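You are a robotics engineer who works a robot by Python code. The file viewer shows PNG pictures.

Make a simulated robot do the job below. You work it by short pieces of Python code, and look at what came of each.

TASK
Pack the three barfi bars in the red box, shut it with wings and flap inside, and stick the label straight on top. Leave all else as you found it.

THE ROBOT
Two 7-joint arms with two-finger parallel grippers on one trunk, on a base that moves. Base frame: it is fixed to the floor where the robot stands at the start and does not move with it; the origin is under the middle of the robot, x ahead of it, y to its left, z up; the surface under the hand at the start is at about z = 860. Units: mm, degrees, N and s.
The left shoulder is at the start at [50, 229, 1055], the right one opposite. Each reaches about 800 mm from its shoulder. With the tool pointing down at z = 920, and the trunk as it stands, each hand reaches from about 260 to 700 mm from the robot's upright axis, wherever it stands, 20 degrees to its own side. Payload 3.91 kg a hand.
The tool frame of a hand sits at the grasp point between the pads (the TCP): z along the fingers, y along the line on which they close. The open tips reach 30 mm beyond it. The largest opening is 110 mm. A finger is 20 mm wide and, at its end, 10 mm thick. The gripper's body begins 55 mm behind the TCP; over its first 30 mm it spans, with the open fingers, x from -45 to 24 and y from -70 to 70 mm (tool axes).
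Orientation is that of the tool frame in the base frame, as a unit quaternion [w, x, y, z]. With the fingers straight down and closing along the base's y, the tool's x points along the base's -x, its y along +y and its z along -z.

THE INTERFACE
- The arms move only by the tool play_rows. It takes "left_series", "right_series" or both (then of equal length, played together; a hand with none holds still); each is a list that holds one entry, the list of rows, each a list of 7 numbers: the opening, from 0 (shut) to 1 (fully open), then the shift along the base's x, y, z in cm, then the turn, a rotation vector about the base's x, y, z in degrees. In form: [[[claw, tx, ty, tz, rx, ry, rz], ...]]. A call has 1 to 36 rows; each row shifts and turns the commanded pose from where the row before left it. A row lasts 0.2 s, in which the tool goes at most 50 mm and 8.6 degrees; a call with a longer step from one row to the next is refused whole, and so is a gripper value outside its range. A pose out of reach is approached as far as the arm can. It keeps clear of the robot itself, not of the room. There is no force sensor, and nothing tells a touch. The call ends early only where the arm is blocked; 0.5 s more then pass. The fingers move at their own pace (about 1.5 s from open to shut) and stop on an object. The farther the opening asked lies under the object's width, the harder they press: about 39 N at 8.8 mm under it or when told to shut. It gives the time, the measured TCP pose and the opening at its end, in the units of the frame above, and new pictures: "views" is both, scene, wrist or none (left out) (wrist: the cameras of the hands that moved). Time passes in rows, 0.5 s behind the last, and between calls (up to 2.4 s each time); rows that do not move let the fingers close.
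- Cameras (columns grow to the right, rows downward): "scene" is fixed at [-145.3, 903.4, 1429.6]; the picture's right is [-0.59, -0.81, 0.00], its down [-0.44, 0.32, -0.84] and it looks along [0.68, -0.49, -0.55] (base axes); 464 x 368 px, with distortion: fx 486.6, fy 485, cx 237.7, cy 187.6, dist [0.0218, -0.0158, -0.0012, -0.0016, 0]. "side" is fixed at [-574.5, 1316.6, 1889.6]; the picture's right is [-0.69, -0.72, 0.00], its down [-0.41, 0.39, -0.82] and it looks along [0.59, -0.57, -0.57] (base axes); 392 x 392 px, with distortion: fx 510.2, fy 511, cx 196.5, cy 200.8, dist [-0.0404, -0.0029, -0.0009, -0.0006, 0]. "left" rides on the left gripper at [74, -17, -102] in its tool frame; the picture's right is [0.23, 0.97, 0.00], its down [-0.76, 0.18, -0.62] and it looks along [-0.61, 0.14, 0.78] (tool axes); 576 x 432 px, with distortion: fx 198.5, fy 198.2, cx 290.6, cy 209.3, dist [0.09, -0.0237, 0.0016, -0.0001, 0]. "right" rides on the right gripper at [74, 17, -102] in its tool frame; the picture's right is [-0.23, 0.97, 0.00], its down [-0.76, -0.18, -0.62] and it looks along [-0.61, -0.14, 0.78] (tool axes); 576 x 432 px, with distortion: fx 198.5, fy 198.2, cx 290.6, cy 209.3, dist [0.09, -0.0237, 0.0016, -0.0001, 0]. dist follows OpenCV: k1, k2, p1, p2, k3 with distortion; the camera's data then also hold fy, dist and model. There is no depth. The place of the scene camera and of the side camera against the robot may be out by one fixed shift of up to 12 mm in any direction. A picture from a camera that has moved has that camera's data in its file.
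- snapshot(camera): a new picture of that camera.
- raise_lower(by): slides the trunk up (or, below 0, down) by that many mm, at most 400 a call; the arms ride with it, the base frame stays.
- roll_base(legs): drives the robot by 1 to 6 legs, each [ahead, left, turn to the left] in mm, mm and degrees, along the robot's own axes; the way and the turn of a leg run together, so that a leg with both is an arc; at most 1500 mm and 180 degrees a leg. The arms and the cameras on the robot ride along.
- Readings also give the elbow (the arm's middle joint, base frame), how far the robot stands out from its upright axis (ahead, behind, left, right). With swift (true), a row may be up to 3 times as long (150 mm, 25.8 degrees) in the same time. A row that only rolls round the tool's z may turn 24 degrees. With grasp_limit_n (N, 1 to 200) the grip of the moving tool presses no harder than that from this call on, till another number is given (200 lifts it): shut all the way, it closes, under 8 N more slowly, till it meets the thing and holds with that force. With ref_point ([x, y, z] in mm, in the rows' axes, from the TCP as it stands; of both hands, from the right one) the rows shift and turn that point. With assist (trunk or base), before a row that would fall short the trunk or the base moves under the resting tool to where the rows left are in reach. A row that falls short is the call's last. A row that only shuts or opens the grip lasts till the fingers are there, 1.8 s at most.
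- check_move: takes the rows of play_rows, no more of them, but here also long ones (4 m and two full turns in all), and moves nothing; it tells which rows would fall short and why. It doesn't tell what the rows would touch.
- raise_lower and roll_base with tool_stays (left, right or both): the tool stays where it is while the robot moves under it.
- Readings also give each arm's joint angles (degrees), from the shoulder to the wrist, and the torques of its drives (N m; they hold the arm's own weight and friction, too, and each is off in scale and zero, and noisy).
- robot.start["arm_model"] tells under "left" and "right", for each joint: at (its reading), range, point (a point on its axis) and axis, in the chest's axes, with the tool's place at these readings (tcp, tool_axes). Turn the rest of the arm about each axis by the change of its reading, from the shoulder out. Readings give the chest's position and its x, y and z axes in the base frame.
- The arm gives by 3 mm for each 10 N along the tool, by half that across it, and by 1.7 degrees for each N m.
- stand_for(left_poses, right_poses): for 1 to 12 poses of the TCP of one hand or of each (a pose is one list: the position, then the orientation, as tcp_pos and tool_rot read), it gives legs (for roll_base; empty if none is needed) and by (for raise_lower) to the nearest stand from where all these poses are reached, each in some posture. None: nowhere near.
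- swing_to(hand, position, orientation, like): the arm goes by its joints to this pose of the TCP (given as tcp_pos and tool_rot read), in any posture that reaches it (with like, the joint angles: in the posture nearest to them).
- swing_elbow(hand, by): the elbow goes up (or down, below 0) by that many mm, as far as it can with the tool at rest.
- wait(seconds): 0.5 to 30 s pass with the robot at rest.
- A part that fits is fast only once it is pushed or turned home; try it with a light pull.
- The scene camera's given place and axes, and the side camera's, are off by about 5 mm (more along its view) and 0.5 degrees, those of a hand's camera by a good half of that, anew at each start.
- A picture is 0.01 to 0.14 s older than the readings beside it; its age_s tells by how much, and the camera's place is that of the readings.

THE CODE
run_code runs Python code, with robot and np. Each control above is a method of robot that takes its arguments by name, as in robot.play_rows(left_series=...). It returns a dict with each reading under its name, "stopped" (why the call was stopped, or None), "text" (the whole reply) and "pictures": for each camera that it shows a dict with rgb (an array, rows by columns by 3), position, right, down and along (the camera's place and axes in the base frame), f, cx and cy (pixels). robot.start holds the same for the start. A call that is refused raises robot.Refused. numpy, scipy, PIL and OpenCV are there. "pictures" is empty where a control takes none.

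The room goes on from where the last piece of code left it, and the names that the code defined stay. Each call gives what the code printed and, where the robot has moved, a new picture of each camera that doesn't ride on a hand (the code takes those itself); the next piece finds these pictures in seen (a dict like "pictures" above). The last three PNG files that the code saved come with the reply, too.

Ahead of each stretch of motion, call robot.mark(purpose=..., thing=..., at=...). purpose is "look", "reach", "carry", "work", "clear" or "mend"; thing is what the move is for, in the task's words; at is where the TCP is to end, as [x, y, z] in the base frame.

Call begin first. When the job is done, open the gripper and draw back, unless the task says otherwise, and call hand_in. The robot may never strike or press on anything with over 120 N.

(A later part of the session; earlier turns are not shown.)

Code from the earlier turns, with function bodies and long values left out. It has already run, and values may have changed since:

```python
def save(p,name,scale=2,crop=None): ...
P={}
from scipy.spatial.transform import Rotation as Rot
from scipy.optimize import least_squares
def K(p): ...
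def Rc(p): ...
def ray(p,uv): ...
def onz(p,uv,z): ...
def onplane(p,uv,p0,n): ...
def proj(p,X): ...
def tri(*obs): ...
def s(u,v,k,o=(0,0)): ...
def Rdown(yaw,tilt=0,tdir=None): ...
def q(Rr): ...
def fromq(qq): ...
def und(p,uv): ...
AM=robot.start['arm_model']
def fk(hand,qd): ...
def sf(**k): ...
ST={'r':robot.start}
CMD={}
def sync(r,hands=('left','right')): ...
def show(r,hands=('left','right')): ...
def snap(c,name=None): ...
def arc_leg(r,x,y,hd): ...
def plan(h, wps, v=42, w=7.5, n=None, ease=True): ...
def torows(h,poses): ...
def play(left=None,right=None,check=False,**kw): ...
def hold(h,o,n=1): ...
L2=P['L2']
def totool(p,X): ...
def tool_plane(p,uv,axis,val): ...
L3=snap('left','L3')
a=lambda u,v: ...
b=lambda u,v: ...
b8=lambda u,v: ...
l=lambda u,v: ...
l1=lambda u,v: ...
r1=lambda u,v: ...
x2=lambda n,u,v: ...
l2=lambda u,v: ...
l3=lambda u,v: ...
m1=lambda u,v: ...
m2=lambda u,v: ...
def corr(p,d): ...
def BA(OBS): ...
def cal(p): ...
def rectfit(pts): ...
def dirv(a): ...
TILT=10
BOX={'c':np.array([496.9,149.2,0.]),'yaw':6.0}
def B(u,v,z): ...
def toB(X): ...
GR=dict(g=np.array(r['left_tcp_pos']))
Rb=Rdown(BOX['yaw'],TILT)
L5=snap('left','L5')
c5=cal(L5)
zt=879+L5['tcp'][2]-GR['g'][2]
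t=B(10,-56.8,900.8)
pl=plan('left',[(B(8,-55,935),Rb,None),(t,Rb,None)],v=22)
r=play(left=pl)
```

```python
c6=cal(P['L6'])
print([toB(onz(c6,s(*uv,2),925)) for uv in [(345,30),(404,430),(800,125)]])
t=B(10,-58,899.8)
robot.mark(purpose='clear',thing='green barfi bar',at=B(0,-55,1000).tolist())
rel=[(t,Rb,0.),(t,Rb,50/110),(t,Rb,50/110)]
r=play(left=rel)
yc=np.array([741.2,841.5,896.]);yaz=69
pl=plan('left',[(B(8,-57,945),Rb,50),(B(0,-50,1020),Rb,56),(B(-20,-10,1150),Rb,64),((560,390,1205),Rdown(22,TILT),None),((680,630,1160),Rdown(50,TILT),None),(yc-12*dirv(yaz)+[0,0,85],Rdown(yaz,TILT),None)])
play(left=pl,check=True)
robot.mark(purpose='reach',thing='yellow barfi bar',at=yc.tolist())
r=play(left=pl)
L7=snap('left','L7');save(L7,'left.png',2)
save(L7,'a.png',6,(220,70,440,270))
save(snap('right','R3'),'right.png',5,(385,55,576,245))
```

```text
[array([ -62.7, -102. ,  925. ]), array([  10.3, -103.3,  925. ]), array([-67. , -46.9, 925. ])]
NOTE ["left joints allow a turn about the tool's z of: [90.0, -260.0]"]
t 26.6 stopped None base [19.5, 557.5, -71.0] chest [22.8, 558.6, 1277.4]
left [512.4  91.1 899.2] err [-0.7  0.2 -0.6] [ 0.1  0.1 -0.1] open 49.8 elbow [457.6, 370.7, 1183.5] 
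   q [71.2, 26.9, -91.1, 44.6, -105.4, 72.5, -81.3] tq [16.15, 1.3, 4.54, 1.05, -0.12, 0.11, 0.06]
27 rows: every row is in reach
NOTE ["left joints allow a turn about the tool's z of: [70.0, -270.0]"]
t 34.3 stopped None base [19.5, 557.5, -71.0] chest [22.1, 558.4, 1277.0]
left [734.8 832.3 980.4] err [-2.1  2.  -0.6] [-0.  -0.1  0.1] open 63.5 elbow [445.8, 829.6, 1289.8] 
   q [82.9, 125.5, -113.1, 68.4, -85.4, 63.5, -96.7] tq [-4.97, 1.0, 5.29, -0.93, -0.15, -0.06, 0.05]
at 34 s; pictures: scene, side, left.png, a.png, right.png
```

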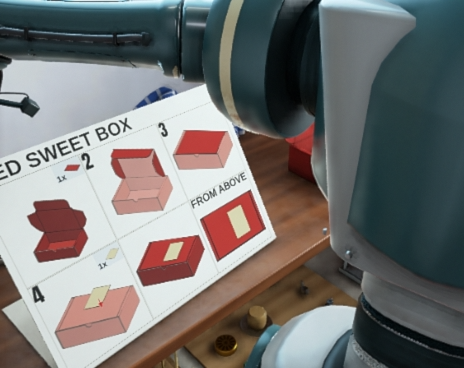

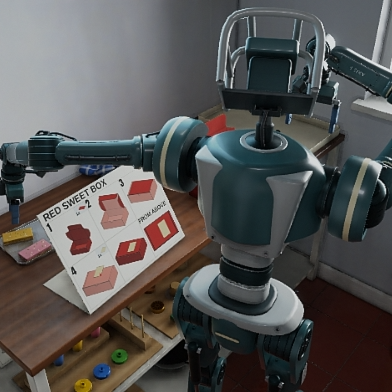

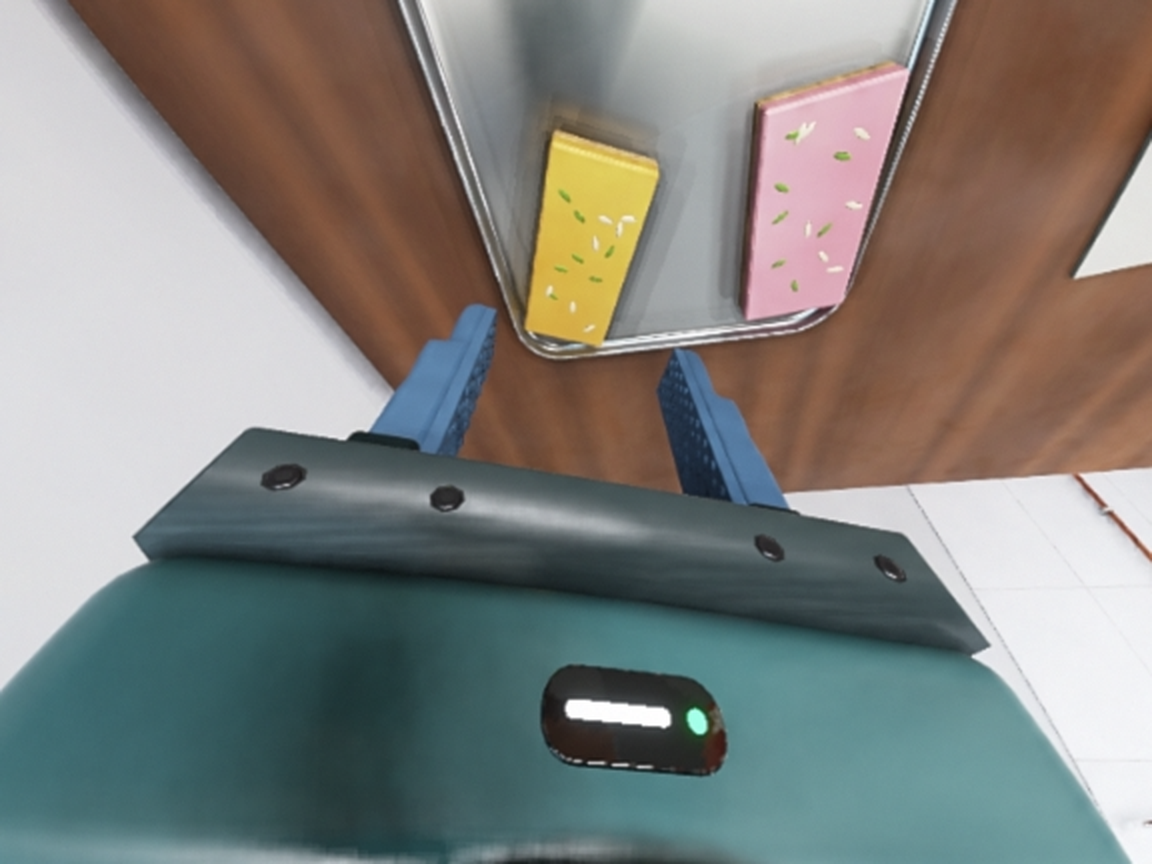

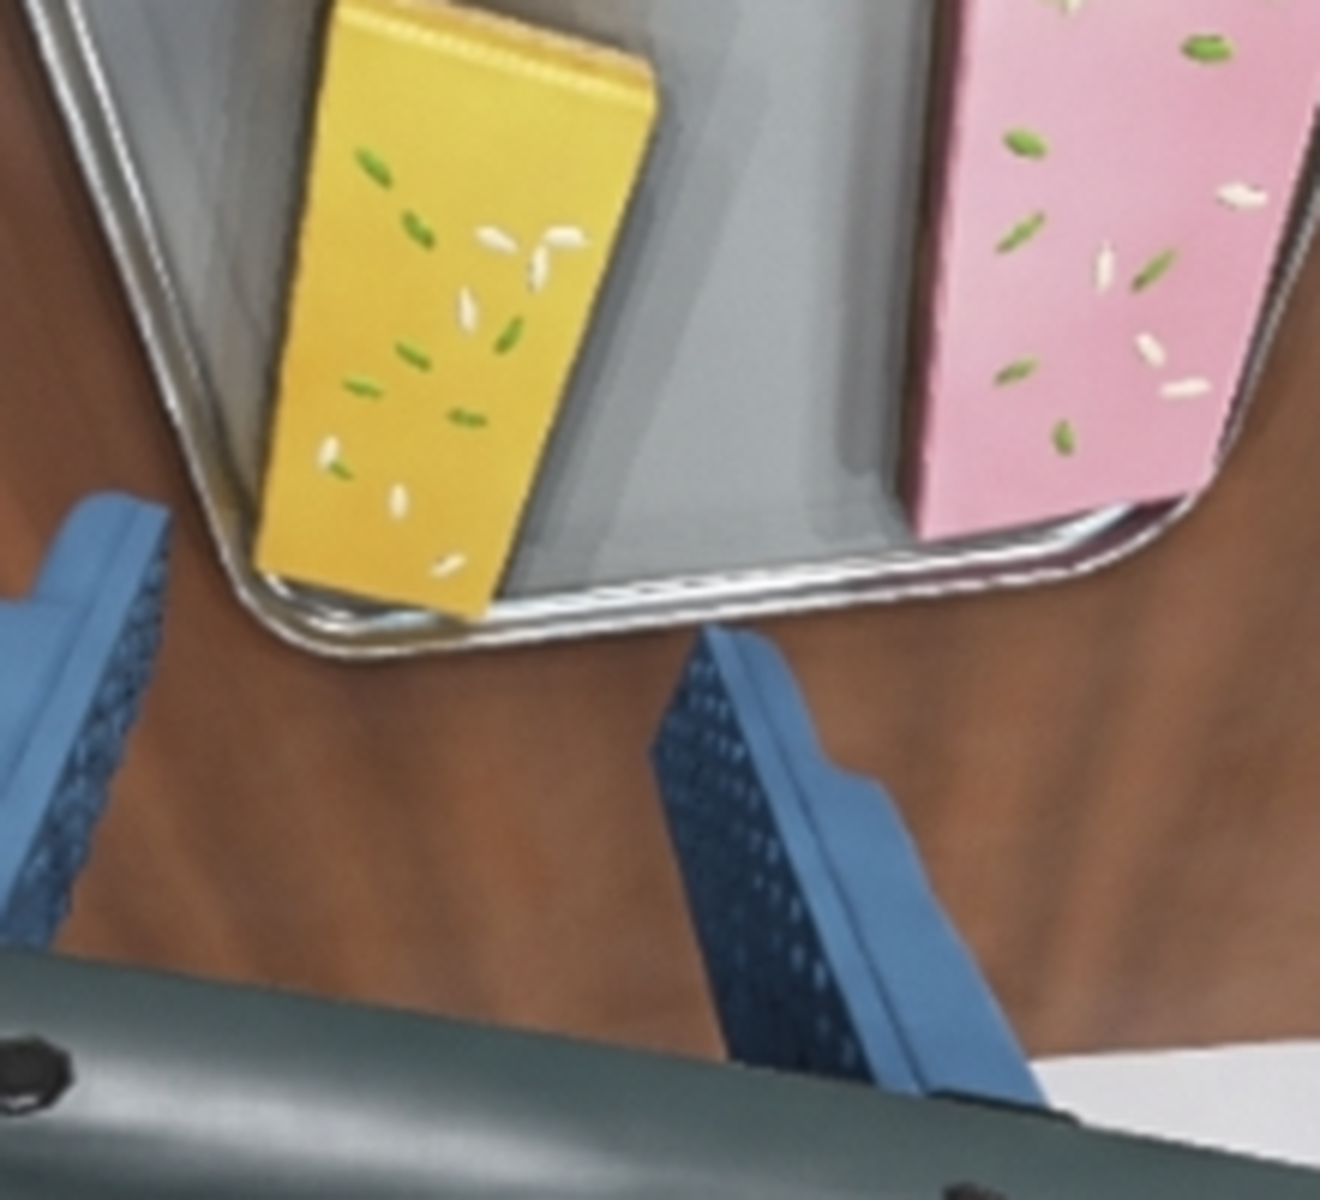

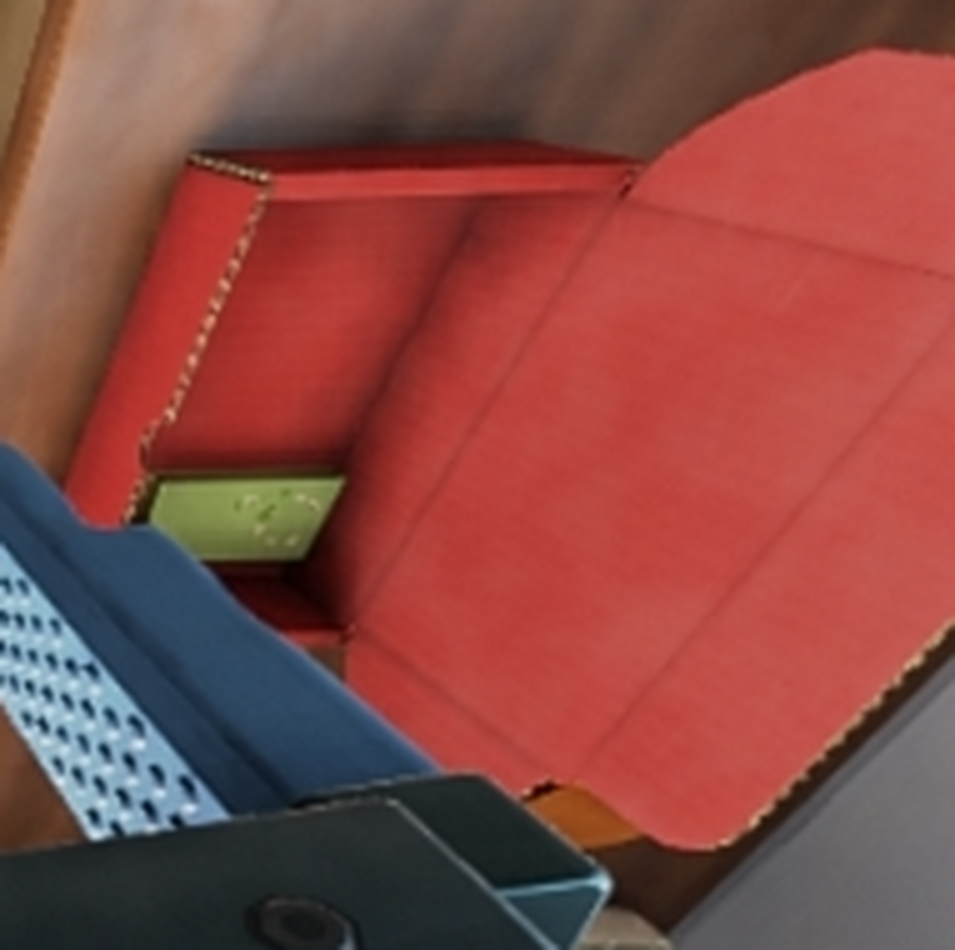

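```python
c7=cal(L7);o7=(220,70)
Y=[onz(c7,s(*uv,6,o7),879.3) for uv in [(660,103),(331,8),(484,620),(255,570)]]
yc,yaz,ln,wd=rectfit(Y);print('yellow',yc,yaz,ln,wd)
Pk=[onz(c7,s(*uv,2),879.3) for uv in [(907,69),(763,110),(843,303),(746,320)]]
pc,paz,ln,wd=rectfit(Pk);print('pink',pc,paz,ln,wd,Pk)
# rim height from two views: outer bright line of the near side of the tray
for z in (864,868,872,876):
    print(z,[onz(c7,s(*uv,2),z)[:2] for uv in [(955,5),(900,165),(865,255)]],[onz(cal(L2),s(*uv,8,(335,115)),z)[:2] for uv in [(500,100),(900,138),(1200,163)]],[onz(cal(L3),s(*uv,2),z)[:2] for uv in [(799,150),(797,300)]])
print([onz(c7,s(*uv,6,o7),870)[:2] for uv in [(30,10),(130,290),(210,520),(80,10),(170,290),(205,60)]])
g=np.r_[yc,896.0]-6*dirv(yaz);Rg=Rdown(yaz,TILT)
pl=plan('left',[(g+[0,0,40]-3*dirv(yaz)+[1.5,0,0],Rg,60),(g+[1.5,0,0],Rg,60)],v=25)
play(left=pl,check=True)
```

```text
yellow [741.6 840.1] 69.05747676443967 90.7969159775227 45.722590565631485
pink [639.5 834.3] 96.37839488119891 91.61197356239435 45.4069776250807 [array([622.1, 786.8, 879.3]), array([667.1, 790.8, 879.3]), array([611.7, 877.8, 879.3]), array([657.2, 881.9, 879.3])]
864 [array([606. , 774.9]), array([602.9, 822.6]), array([601.9, 861.6])] [array([613.5, 677.2]), array([610.2, 782.4]), array([606.9, 860.8])] [array([609.7, 669.3]), array([606.6, 750.4])]
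868 [array([608.2, 774.4]), array([605.2, 821. ]), array([604.2, 859.3])] [array([612.6, 675.1]), array([609.4, 779.3]), array([606.2, 856.9])] [array([611.3, 668.5]), array([608.3, 748.2])]
872 [array([610.5, 773.8]), array([607.5, 819.5]), array([606.5, 857.1])] [array([611.8, 672.9]), array([608.5, 776.2]), array([605.4, 853.1])] [array([612.9, 667.6]), array([609.9, 746.1])]
876 [array([612.7, 773.2]), array([609.8, 818. ]), array([608.8, 854.8])] [array([610.9, 670.7]), array([607.7, 773. ]), array([604.6, 849.2])] [array([614.5, 666.8]), array([611.5, 743.9])]
[array([789.9, 787.1]), array([788.7, 825. ]), array([787.6, 868.5]), array([783. , 787.9]), array([782.1, 825.7]), array([767.3, 795.5])]
5 rows: every row is in reach
at 34 s; pictures: scene, side
```

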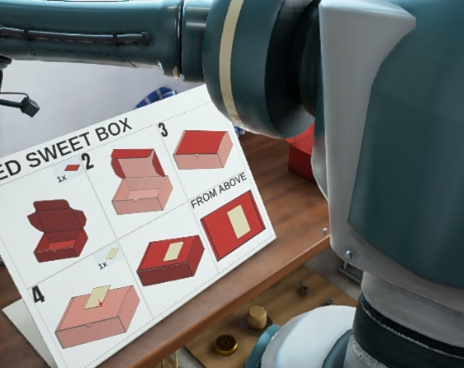

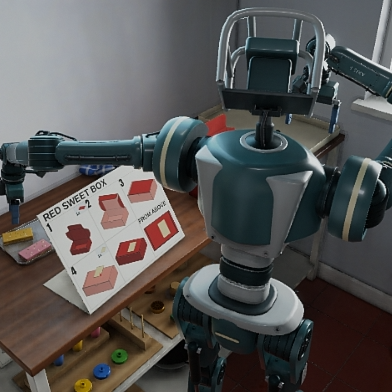

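```python
g=np.r_[yc,896.3]-8*dirv(yaz)
pl=plan('left',[(g+[0,0,40]-2*dirv(yaz),Rg,55),(g,Rg,55)],v=25)
r=play(left=pl)
save(snap('left','L8'),'left.png',2)
```

```text
NOTE ["left joints allow a turn about the tool's z of: [70.0, -290.0]"]
t 35.7 stopped None base [19.5, 557.5, -71.0] chest [22.6, 558.4, 1275.4]
left [738.  832.4 895.5] err [-0.7 -0.3 -0.8] [-0.   0.1  0. ] open 54.5 elbow [471.9, 807.5, 1242.7] 
   q [97.2, 119.3, -134.2, 58.1, -83.0, 54.4, -98.8] tq [-4.38, -2.49, 4.92, -0.79, -0.13, -0.03, 0.09]
at 36 s; pictures: scene, side, left.png
```

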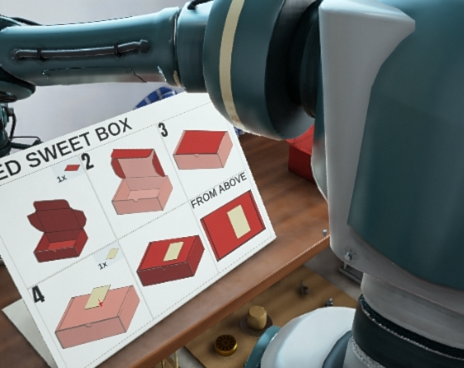

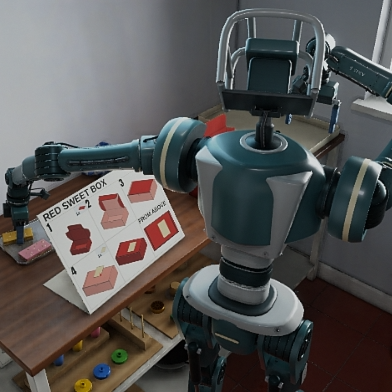

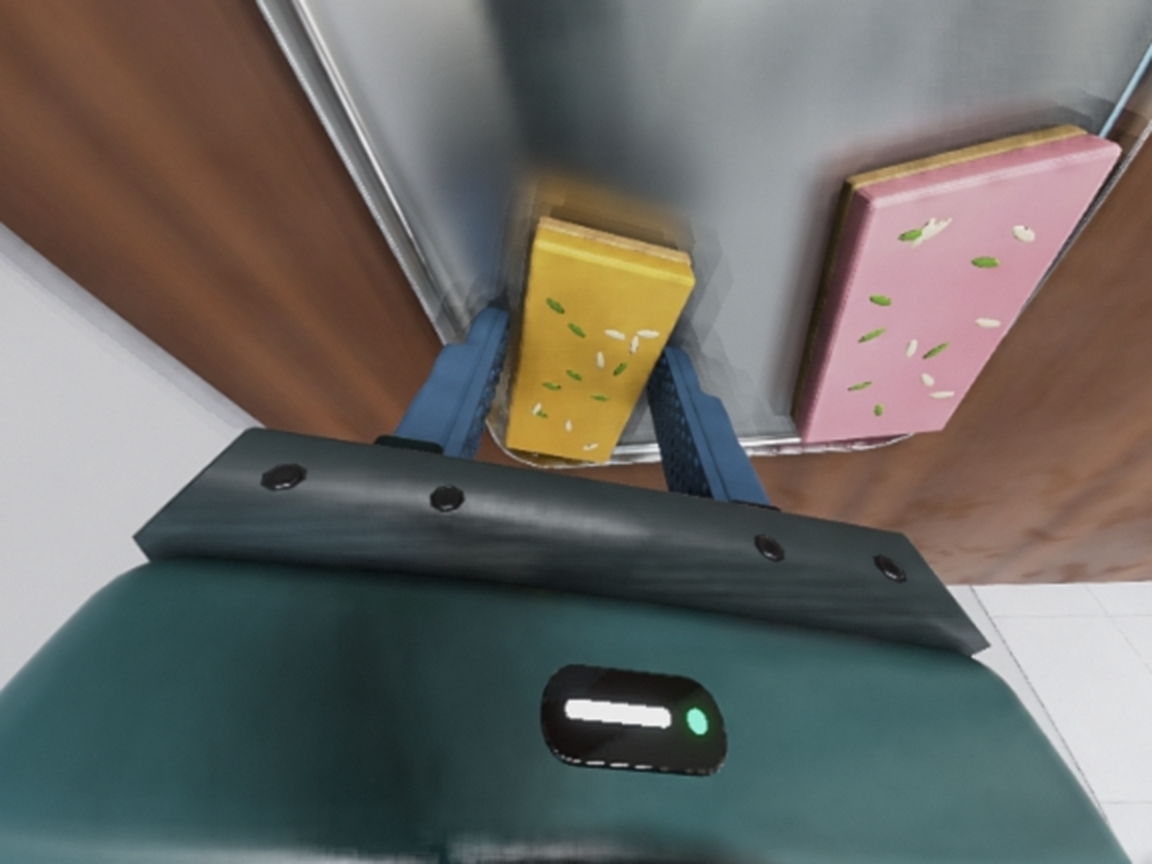

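```python
r=play(left=hold('left',0))
GR['y']=np.array(r['left_tcp_pos'])
assert 42<r['left_opening']<48
p0=CMD['left'][0]
pl=plan('left',[(p0+[-3,-8,70],None,None),((685,640,1150),Rdown(50,TILT),None),((560,390,1205),Rdown(22,TILT),None),(B(-20,20,1150),Rb,None),(B(3,4,965),Rb,None)])
robot.mark(purpose='carry',thing='yellow barfi bar',at=B(8,0,899).tolist())
r=play(left=pl)
L9=snap('left','L9');save(L9,'left.png',2.5)
```

```text
NOTE ["left joints allow a turn about the tool's z of: [70.0, -290.0]"]
t 36.9 stopped None base [19.5, 557.5, -71.0] chest [22.5, 558.4, 1275.4]
left [737.9 832.4 895.8] err [-0.8 -0.3 -0.5] [0.1 0.  0. ] open 45.4 elbow [471.7, 805.7, 1245.9] 
   q [97.2, 119.3, -134.1, 58.2, -83.0, 54.4, -98.7] tq [-4.36, -2.27, 4.55, -0.92, -0.06, 0.02, 0.04]
NOTE ["left joints allow a turn about the tool's z of: [100.0, -260.0]"]
t 43.8 stopped None base [19.5, 557.5, -71.0] chest [23.2, 558.2, 1278.2]
left [496.9 151.5 968. ] err [-2.7 -0.3  3. ] [-0.  -0.2 -0.1] open 45.5 elbow [522.9, 434.3, 1218.0] 
   q [75.5, 44.2, -89.9, 77.5, -107.6, 81.8, -67.4] tq [15.14, 1.6, 6.49, 1.63, -0.21, 0.09, 0.12]
at 44 s; pictures: scene, side, left.png
```

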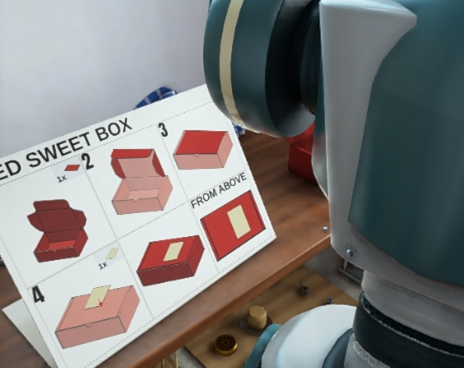

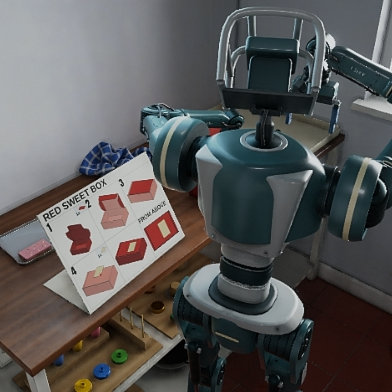

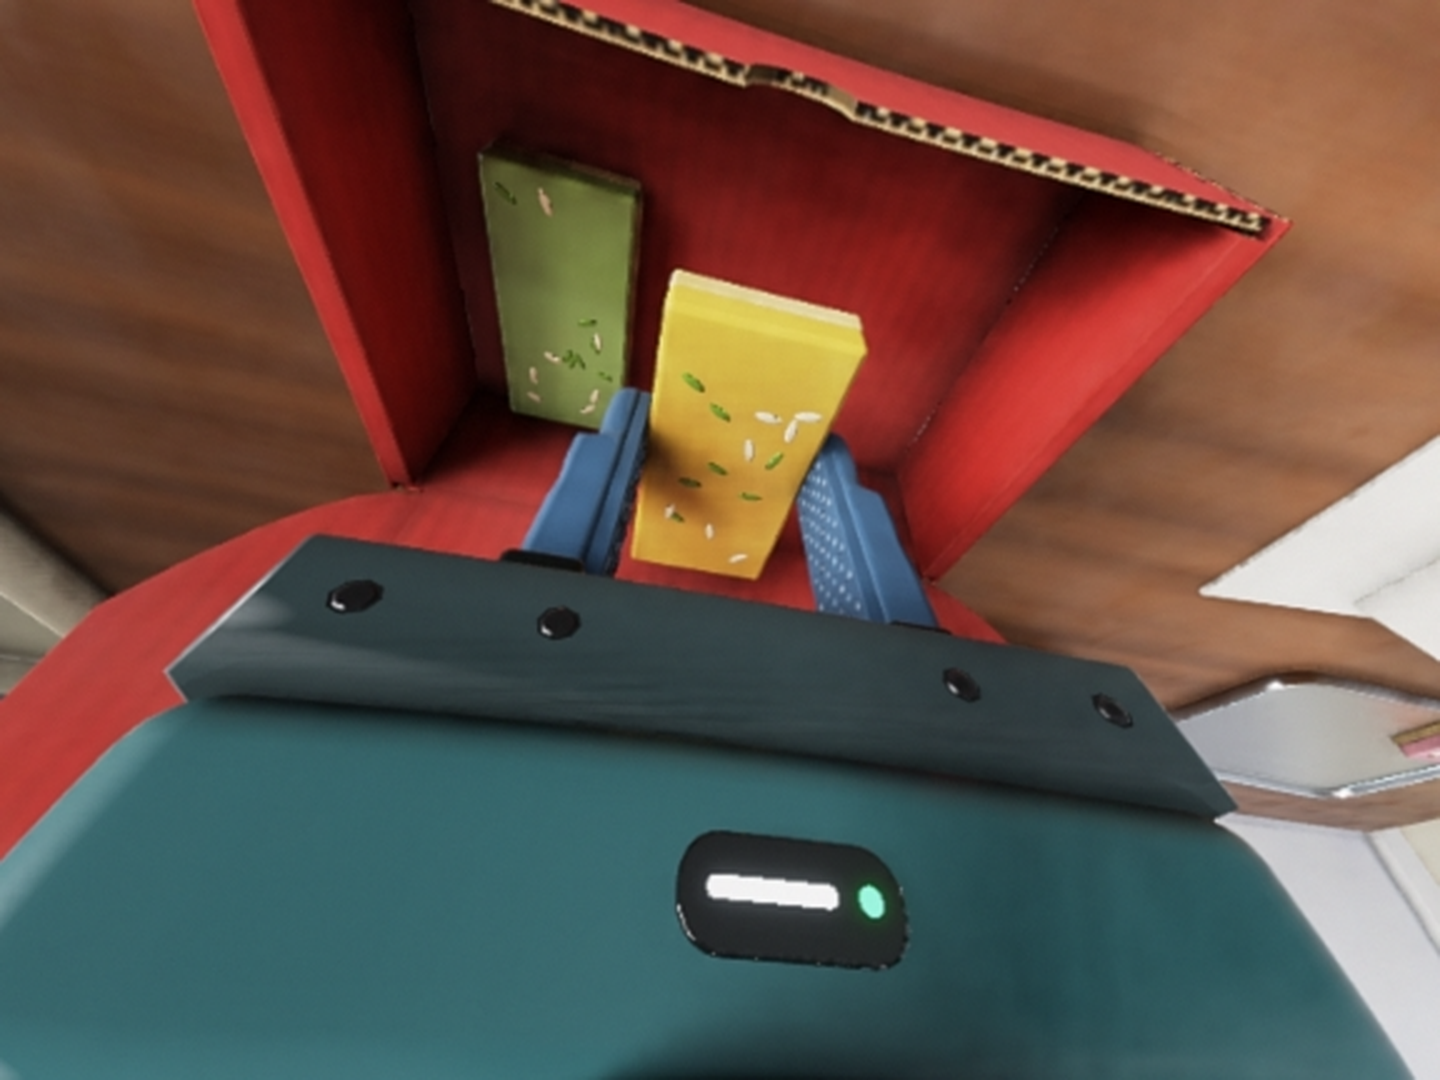

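```python
c9=cal(L9)
print('green',[toB(onz(c9,s(*uv,2.5),882)) for uv in [(480,157),(636,197),(622,390),(510,410)]])
print('rim',[toB(onz(c9,s(*uv,2.5),925)) for uv in [(238,10),(412,480),(1257,237),(922,570),(1000,165)]])
zt=879.3+L9['tcp'][2]-GR['y'][2]
print([toB(onz(c9,s(*uv,2.5),zt)) for uv in [(868,350),(663,302),(757,579),(631,557)]],toB(L9['tcp']))
r=robot.swing_elbow(hand='left',by=70);show(r,('left',))
```

```text
green [array([-28.6, -79.1, 882. ]), array([-30.3, -35.6, 882. ]), array([ 37.1, -35.9, 882. ]), array([ 59.2, -80.6, 882. ])]
rim [array([ -54.7, -101.7,  925. ]), array([  64.4, -100.6,  925. ]), array([-66.4, 104.9, 925. ]), array([ 63.7,  99.6, 925. ]), array([-66.8,  43.5, 925. ])]
[array([-36. ,  25.4, 951.5]), array([-35.6, -19.8, 951.5]), array([ 53.9,  25.2, 951.5]), array([ 53.4, -19.4, 951.5])] [  0.2   4.  968. ]
t 45.1 stopped None base [19.5, 557.5, -71.0] chest [23.3, 559.2, 1277.1]
left [496.5 151.  967.3] err [-3.1 -0.8  2.3] [-0.2 -0.2 -0. ] open 45.5 elbow [510.3, 413.4, 1290.5] 
   q [95.8, 39.9, -123.4, 77.7, -88.7, 66.1, -65.0] tq [14.44, -1.06, 6.04, -0.76, -0.15, 0.23, 0.0]
at 45 s; pictures: scene, side
```

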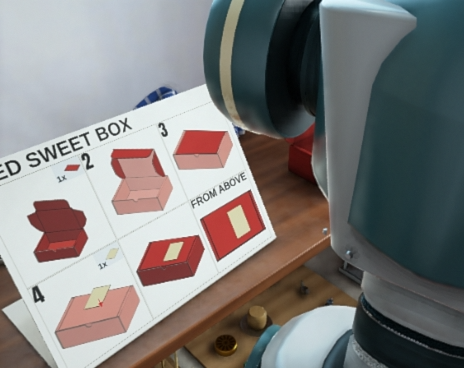

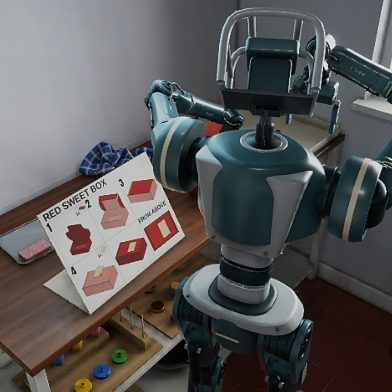

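```python
if np.linalg.norm(np.array(r['left_tcp_pos'])-CMD['left'][0])>6: sync(r,('left',))
t=B(8,1.5,898.0)
r=play(left=plan('left',[(B(7,3,925),Rb,None),(t,Rb,None)],v=22))
print(toB(r['left_tcp_pos']))
save(snap('left','L10'),'left.png',2)
```

```text
NOTE ["left joints allow a turn about the tool's z of: [100.0, -240.0]"]
t 46.4 stopped None base [19.5, 557.5, -71.0] chest [23.5, 559.1, 1277.1]
left [502.5 150.  898.3] err [-2.4  0.2  0.3] [-0.1 -0.1 -0. ] open 45.5 elbow [500.0, 399.5, 1250.4] 
   q [86.3, 36.1, -123.1, 68.9, -90.2, 59.6, -66.9] tq [14.42, -0.16, 5.27, -0.84, -0.2, 0.05, 0.06]
[  5.7   1.9 898.3]
at 46 s; pictures: scene, side, left.png
```

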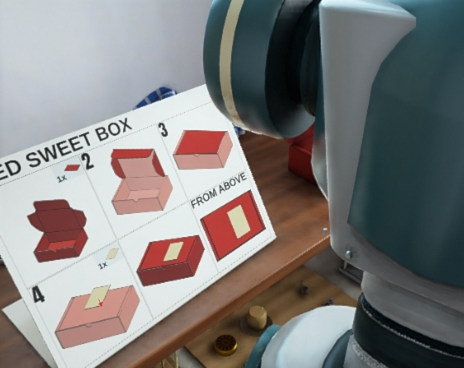

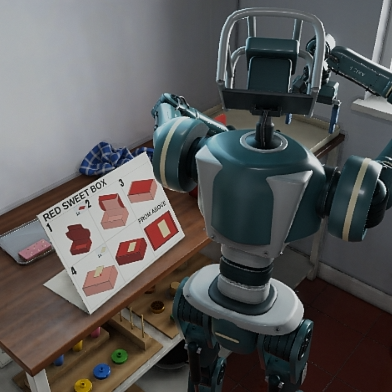

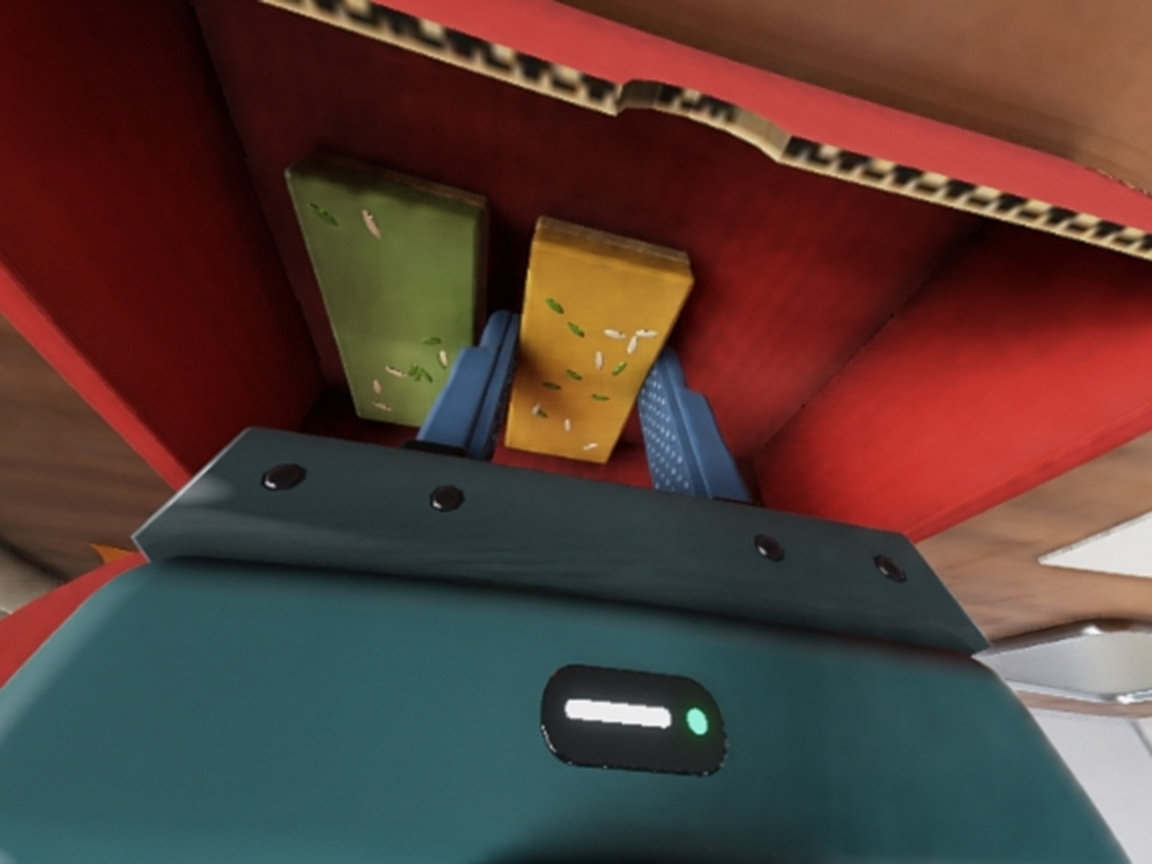

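```python
t=B(8.5,-0.3,898.0)
robot.mark(purpose='clear',thing='yellow barfi bar',at=B(0,0,1000).tolist())
r=play(left=[(t,Rb,0.),(t,Rb,50/110),(t,Rb,50/110)])
print(toB(r['left_tcp_pos']))
Rp=Rdown(paz,TILT)
pl=plan('left',[(B(7,0,945),Rb,50),(B(0,3,1020),Rb,54),(B(-20,25,1150),Rb,56),((560,390,1205),Rdown(28,TILT),None),((665,640,1180),Rdown(68,TILT),None),(np.r_[pc,1020]-14*dirv(paz)+[4,0,0],Rp,None)])
play(left=pl,check=True)
robot.mark(purpose='reach',thing='pink barfi bar',at=[pc[0],pc[1],896])
r=play(left=pl)
L11=snap('left','L11');save(L11,'left.png',2)
```

```text
NOTE ["left joints allow a turn about the tool's z of: [100.0, -240.0]"]
t 47.3 stopped None base [19.5, 557.5, -71.0] chest [23.4, 559.2, 1277.1]
left [503.8 148.6 898.5] err [-1.8  0.5  0.5] [-0.2 -0.1 -0.1] open 49.5 elbow [499.5, 395.7, 1250.5] 
   q [86.3, 36.0, -123.0, 68.5, -90.0, 59.7, -67.2] tq [15.02, -0.31, 4.99, -0.53, -0.1, 0.11, 0.02]
[  6.8   0.4 898.5]
27 rows: left hand would fall short: row 14, 15, 16, 17, 18, 19, 20, 21, 22, 23, 24 (row 14: joint 6 at its end (1 is at the shoulder); short by 14.0 mm and 2.0 degrees; another posture of the arm reaches the last pose; with assist the robot looks for a place from which the rows are in reach)
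NOTE ['left hand out of reach, approached as far as the arm can: row 14 (row 14: joint 6 at its end (1 is at the shoulder); short by 14.0 mm and 2.0 degrees)', "left joints allow a turn about the tool's z of: [110.0, -220.0]"]
t 50.9 stopped None base [19.5, 557.5, -71.0] chest [23.3, 559.0, 1277.1]
left [ 563.9  400.6 1205.7] err [ -81.2 -419.8  185.7] [ -0.3   0.3 -65.9] open 56.0 elbow [551.3, 666.9, 1287.5] 
   q [137.2, 88.9, -115.0, 114.1, -88.3, 115.7, -55.2] tq [5.17, -8.6, 5.96, -0.31, -0.1, 0.06, 0.01]
!!! resync
at 51 s; pictures: scene, side, left.png
```

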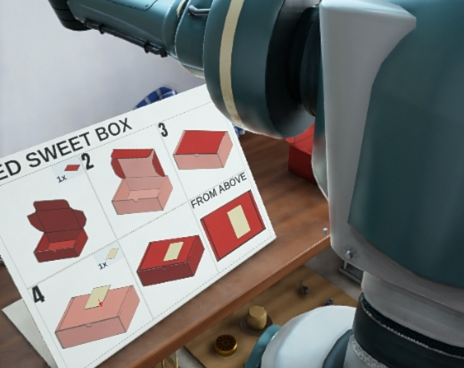

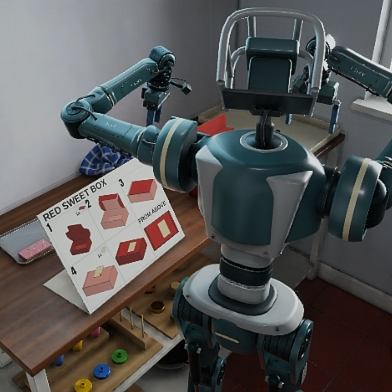

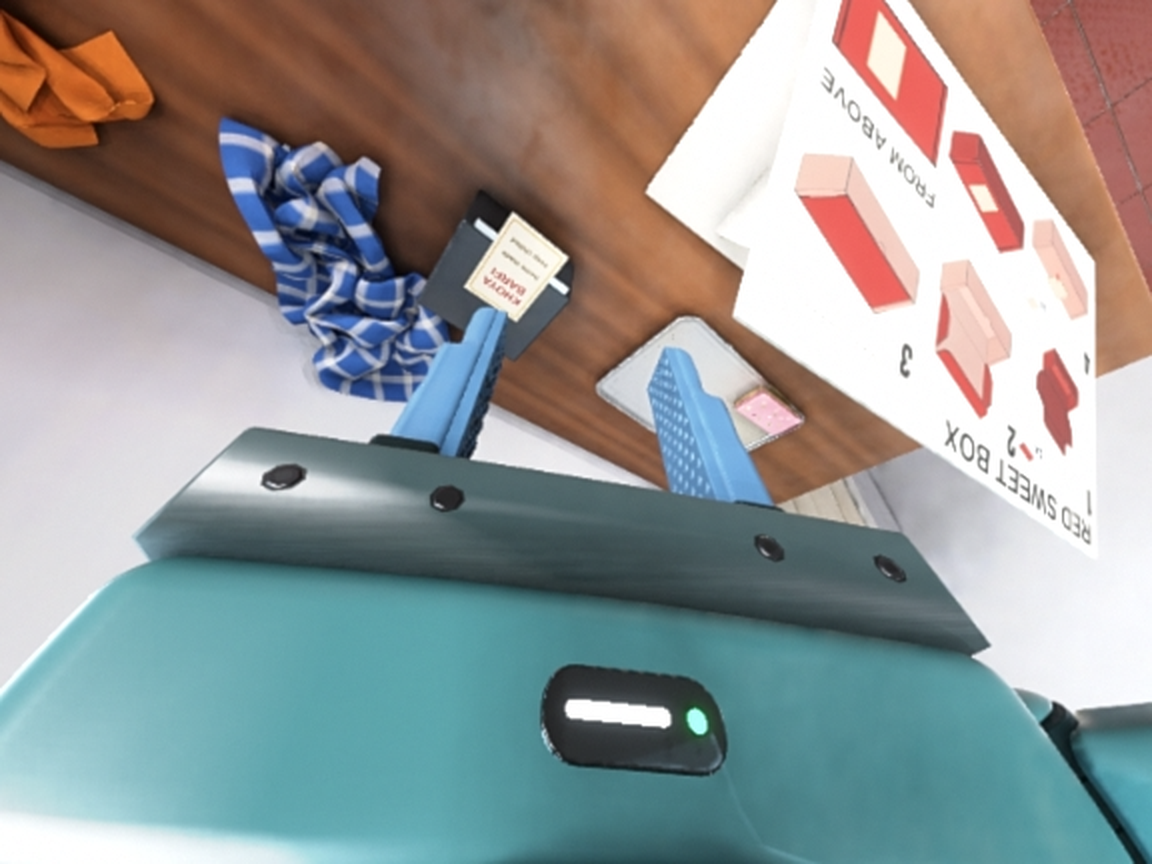

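```python
endp=np.r_[pc,1020]-14*dirv(paz)+[4,0,0]
for mid in [(690,520,1120),(720,540,1100)]:
    pl=plan('left',[(mid,Rdown(50,TILT),None),((680,720,1050),Rdown(80,TILT),None),(endp,Rp,None)])
    play(left=pl,check=True)
save(L11,'a.png',9,(200,85,300,190))
```

```text
14 rows: left hand would fall short: row 1 (row 1: joint 1, 3, 6 at its end (1 is at the shoulder); short by 13.0 mm and 1.0 degrees; another posture of the arm reaches the last pose; with assist the robot looks for a place from which the rows are in reach)
15 rows: left hand would fall short: row 1 (row 1: joint 1, 3, 6 at its end (1 is at the shoulder); short by 12.0 mm and 1.0 degrees; another posture of the arm reaches the last pose; with assist the robot looks for a place from which the rows are in reach)
at 51 s; pictures: scene, side, a.png
```

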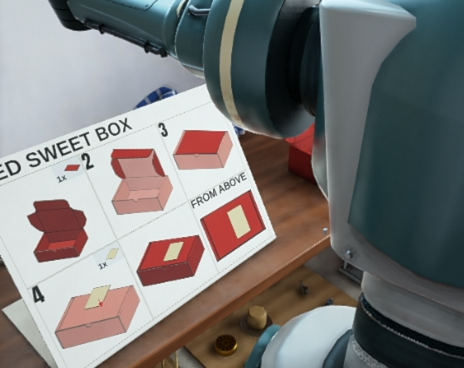

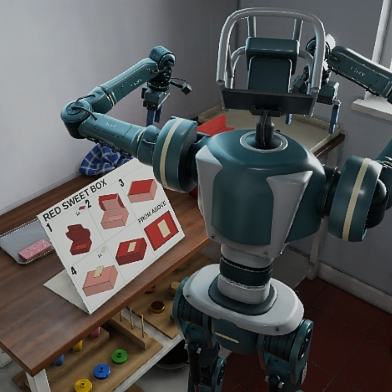

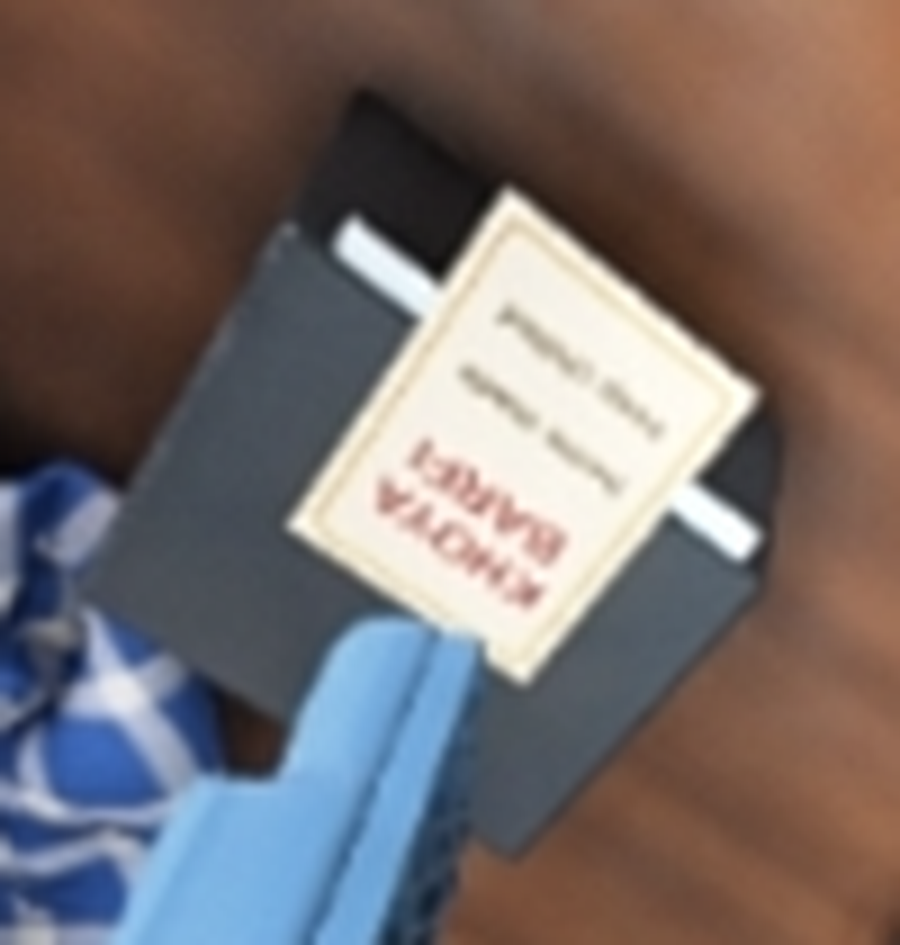

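```python
def ok(**k):
    r=play(check=True,**k);return 'every row is in reach' in r['text']
p0,R0,_=CMD['left']
for d in [(40,0,-30),(30,-10,-40),(50,10,-20),(45,10,-45)]:
    pl=plan('left',[(p0+d,R0,None),((690,520,1110),Rdown(45,TILT),None),((680,720,1050),Rdown(80,TILT),None),(endp,Rp,None)])
    print(d,ok(left=pl))
```

```text
14 rows: every row is in reach
(40, 0, -30) True
14 rows: every row is in reach
(30, -10, -40) True
14 rows: every row is in reach
(50, 10, -20) True
14 rows: every row is in reach
(45, 10, -45) True
at 51 s; pictures: scene, side
```

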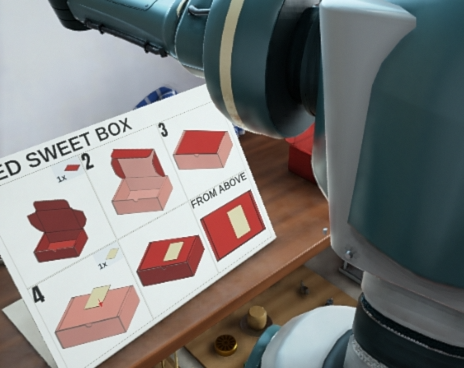

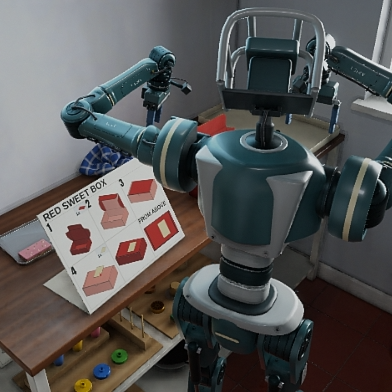

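```python
def chest(r=None):
    r=r or ST['r'];return np.array(r['chest position']),np.array(r['chest axes']).T
def fkw(h,qd,ch=None):
    c,A=ch or chest();p,Rm,pts=fk(h,qd);return c+A@p,Rot.from_matrix(A@Rm),c+pts@A.T
def ik(h,p,Rr,q0,elbow_z=None,ch=None,wq=0.02):
    lo,hi=np.array(AM[h]['range']).T
    def f(x):
        pp,rr,pts=fkw(h,x,ch)
        res=list(pp-p)+list((rr*Rr.inv()).as_rotvec(degrees=True)*4)+list((x-q0)*wq)
        if elbow_z: res.append((pts[3][2]-elbow_z)*.1)
        return res
    so=least_squares(f,np.clip(q0,lo+1,hi-1),bounds=(lo,hi));return so.x,np.linalg.norm(so.fun[:6])
CARD=np.array([[385,441,863],[533,468,1124],[463,882,1124],[316,860,863]],float)
cp=np.array([CARD[0]*(1-a)*(1-b)+CARD[1]*a*(1-b)+CARD[2]*a*b+CARD[3]*(1-a)*b for a in np.linspace(0,1,20) for b in np.linspace(0,1,40)])
def segd(X,a,b):
    d=b-a;t=np.clip((X-a)@d/(d@d),0,1);return np.linalg.norm(X-a-np.outer(t,d),axis=1).min()
def cardclear(h,qd,ch=None):
    p,rr,pts=fkw(h,qd,ch)
    return [round(segd(cp,pts[1],pts[3])),round(segd(cp,pts[3],pts[5])),round(segd(cp,pts[5],p+rr.apply([0,0,30]))),round(np.linalg.norm(cp-(p+rr.apply([80,-17,-102])),axis=1).min())]
qn=np.array(ST['r']['left_joint angles'])
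print(fkw('left',qn)[0],fkw('left',qn)[2][3])
qt,e=ik('left',endp,Rp,np.array([50,120,-90,90,-60,60,-70.]),1400);print(qt,e)
for a_ in np.linspace(0,1,9):
    qq=qn+(qt-qn)*a_;p,rr,pts=fkw('left',qq);print(p,pts[3],rr.apply([0,0,1]).round(2),cardclear('left',qq))
qg,e=ik('left',np.r_[pc,896]-6*dirv(paz),Rp,qt);print(qg,e,fkw('left',qg)[2][3],cardclear('left',qg))
```

```text
[ 565.7  402.1 1207. ] [ 556.   666.6 1289.2]
[  52.   135.3 -106.9   93.6  -69.8   51.8  -63.6] 0.005204377920581559
[ 565.7  402.1 1207. ] [ 556.   666.6 1289.2] [ 0.1  0.1 -1. ] [163, 174, 91, 217]
[ 569.6  413.9 1143.5] [ 549.1  689.1 1266.5] [-0.   0.1 -1. ] [144, 152, 63, 171]
[ 572.9  439.1 1086.3] [ 537.1  716.9 1253.5] [-0.2  0.1 -1. ] [133, 137, 56, 122]
[ 577.8  477.4 1037.4] [ 521.   746.9 1251.9] [-0.3  0.  -1. ] [130, 129, 68, 79]
[585.2 528.3 999.1] [ 502.   775.9 1262.3] [-0.3  0.  -0.9] [139, 120, 98, 68]
[595.9 591.1 974.5] [ 481.3  800.5 1284.1] [-0.3 -0.  -0.9] [160, 120, 125, 103]
[609.6 663.6 967.2] [ 460.2  817.6 1316.1] [-0.2  0.  -1. ] [192, 128, 144, 137]
[626.2 742.1 981.3] [ 439.6  824.6 1355.8] [-0.1  0.1 -1. ] [229, 145, 156, 162]
[ 645.1  820.4 1020. ] [ 420.5  819.7 1400.2] [-0.   0.2 -1. ] [263, 173, 168, 182]
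[  64.4  120.8 -130.6   83.6  -70.8   36.7  -61.5] 0.0055344613324568165 [ 470.3  805.7 1328.4] [201, 112, 169, 224]
at 51 s; pictures: none, as the robot has not moved
```

```python
for wp,yw,ez in [((700,680,1130),75,1400),((700,620,1160),65,1380),((680,700,1180),80,1420),((720,700,1120),80,1380)]:
    qt,e=ik('left',np.array(wp),Rdown(yw,TILT),np.array([50,120,-70,90,-60,70,-70.]),ez)
    cl=np.array([cardclear('left',qn+(qt-qn)*a_) for a_ in np.linspace(0,1,13)])
    print(wp,qt,e,cl.min(0),fkw('left',(qn+qt)/2)[0])
```

```text
(700, 680, 1130) [ 50.3 130.3 -74.7  95.  -75.6  76.1 -67.1] 0.0032551575363730747 [137 141  59  96] [ 613.1  506.9 1078.3]
(700, 620, 1160) [ 53.6 124.8 -64.5  96.6 -80.2  86.1 -68. ] 0.0035129158924646223 [140 145  63 118] [ 618.7  489.4 1111.8]
(680, 700, 1180) [ 50.1 137.2 -70.4  96.7 -71.9  82.  -65.8] 0.0031765764844762295 [133 136  52  99] [ 608.3  527.7 1090. ]
(720, 700, 1120) [ 54.6 127.3 -77.9  88.1 -77.6  78.2 -66.7] 0.002873359075930132 [137 141  66 108] [ 627.3  505.7 1077.9]
at 51 s; pictures: none, as the robot has not moved
```

```python
def handpts(p,rr):
    pts=[[x,y,z] for x in(-45,24) for y in(-70,0,70) for z in(-55,-90,-130)]+[[0,y,z] for y in(-45,45) for z in(30,0,-30)]+[[x,y,z] for x in (60,100) for y in(-40,10) for z in(-85,-125)]
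    return p+rr.apply(pts)
def handclear(h,qd):
    p,rr,_=fkw(h,qd);H=handpts(p,rr);return round(np.linalg.norm(H[:,None]-cp[None],axis=2).min())
for s0,y0 in [((680,440,1160),35),((700,480,1140),40)]:
    q1,e=ik('left',np.array(s0),Rdown(y0,TILT),qn);print(s0,q1,fkw('left',q1)[2][3])
    ok(left=plan('left',[(p0+(45,0,-25),R0,None),(s0,Rdown(y0,TILT),None)]))
    for wp,yw,ez in [(endp,paz,1400),((690,760,1090),88,1400)]:
        qt,e=ik('left',np.array(wp),Rdown(yw,TILT),np.array([50,120,-70,90,-60,70,-70.]),ez)
        A=np.linspace(0,1,13)
        print('  ',qt,np.array([cardclear('left',q1+(qt-q1)*a_) for a_ in A]).min(0),min(handclear('left',q1+(qt-q1)*a_) for a_ in A),[fkw('left',q1+(qt-q1)*a_)[0] for a_ in (.25,.5,.75)])
```

```text
(680, 440, 1160) [ 133.6   95.4 -117.3   96.6 -102.   109.3  -75.3] [ 548.6  690.1 1262.7]
5 rows: every row is in reach
   [  52.   135.3 -106.9   93.6  -69.9   51.8  -63.6] [124 124 138 101] 68 [array([ 663.2,  497.5, 1044.9]), array([644.1, 592.2, 977.8]), array([636. , 706.8, 967.8])]
   [ 52.3 133.9 -89.1  91.3 -72.7  67.8 -65.7] [126 128 142 113] 76 [array([ 671.6,  498.5, 1070.3]), array([ 666.1,  584.5, 1025.1]), array([ 671.1,  679.6, 1031.4])]
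(700, 480, 1140) [ 131.9  101.4 -114.9   95.3 -106.5  109.3  -77.6] [ 537.9  712.6 1242. ]
6 rows: every row is in reach
   [  52.   135.3 -106.9   93.6  -69.9   51.8  -63.6] [115 116 158 112] 77 [array([ 677.8,  534.4, 1037.7]), array([653.6, 620.2, 980.1]), array([640.4, 721.2, 973.5])]
   [ 52.3 133.9 -89.1  91.3 -72.7  67.8 -65.7] [117 118 162 123] 86 [array([ 686.1,  536.4, 1063.1]), array([ 675.3,  613.5, 1027.8]), array([ 675.4,  694.5, 1037.6])]
at 51 s; pictures: scene, side
```

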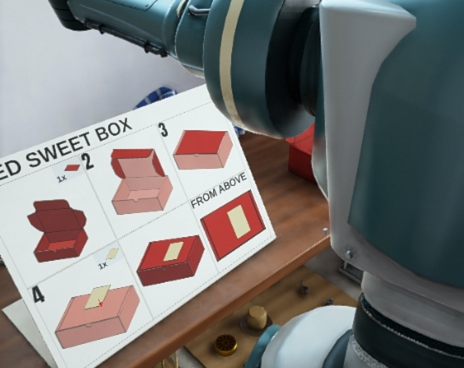

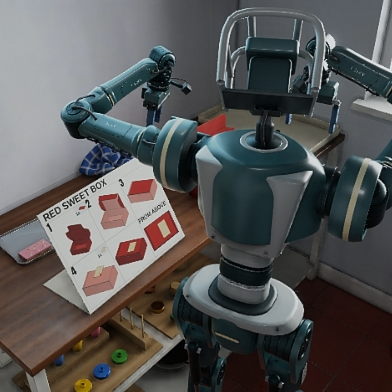

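```python
pl=plan('left',[(p0+(45,0,-22),R0,None),((700,470,1155),Rdown(40,TILT),None)])
assert ok(left=pl)
r=play(left=pl)
qn=np.array(r['left_joint angles'])
endp=np.r_[pc,1015]-14*dirv(paz)+[4,0,0]
qt,e=ik('left',endp,Rp,np.array([50,120,-70,90,-60,70,-70.]),1395);A=np.linspace(0,1,13)
cl=np.array([cardclear('left',qn+(qt-qn)*a_) for a_ in A]).min(0);hc=min(handclear('left',qn+(qt-qn)*a_) for a_ in A)
zmin=min(fkw('left',qn+(qt-qn)*a_)[0][2] for a_ in A);print(qt,cl,hc,zmin)
if cl[:2].min()>105 and hc>60 and zmin>950:
    r=robot.swing_to(hand='left',position=endp.tolist(),orientation=q(Rp),like=qt.tolist())
    CMD['left'][:2]=[endp,Rp];show(r,('left',))
    L12=snap('left','L12');save(L12,'left.png',2)
```

```text
6 rows: every row is in reach
NOTE ["left joints allow a turn about the tool's z of: [90.0, -250.0]"]
t 52.7 stopped None base [19.5, 557.5, -71.0] chest [22.1, 558.4, 1275.2]
left [ 701.4  470.  1154.1] err [ 1.4 -0.  -0.9] [ 0.1 -0.2 -0.2] open 56.0 elbow [542.2, 704.5, 1246.7] 
   q [131.7, 98.6, -113.5, 93.5, -105.3, 110.6, -77.3] tq [4.12, -10.05, 6.21, 1.4, -0.16, 0.05, 0.06]
[  52.7  134.9 -107.4   93.1  -70.2   51.8  -63.5] [119 120 159 116] 82 967.9434184502065
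t 56.1 stopped None base [19.5, 557.5, -71.0] chest [22.4, 558.3, 1276.5]
left [ 644.5  820.  1015. ] err [-0.6 -0.4  0. ] [ 0.1  0.1 -0.1] open 56.0 elbow [424.1, 815.7, 1402.2] 
   q [51.0, 134.3, -107.6, 93.2, -68.9, 50.3, -63.8] tq [-4.56, 7.89, 4.37, -1.65, -0.15, 0.16, 0.08]
at 56 s; pictures: scene, side, left.png
```

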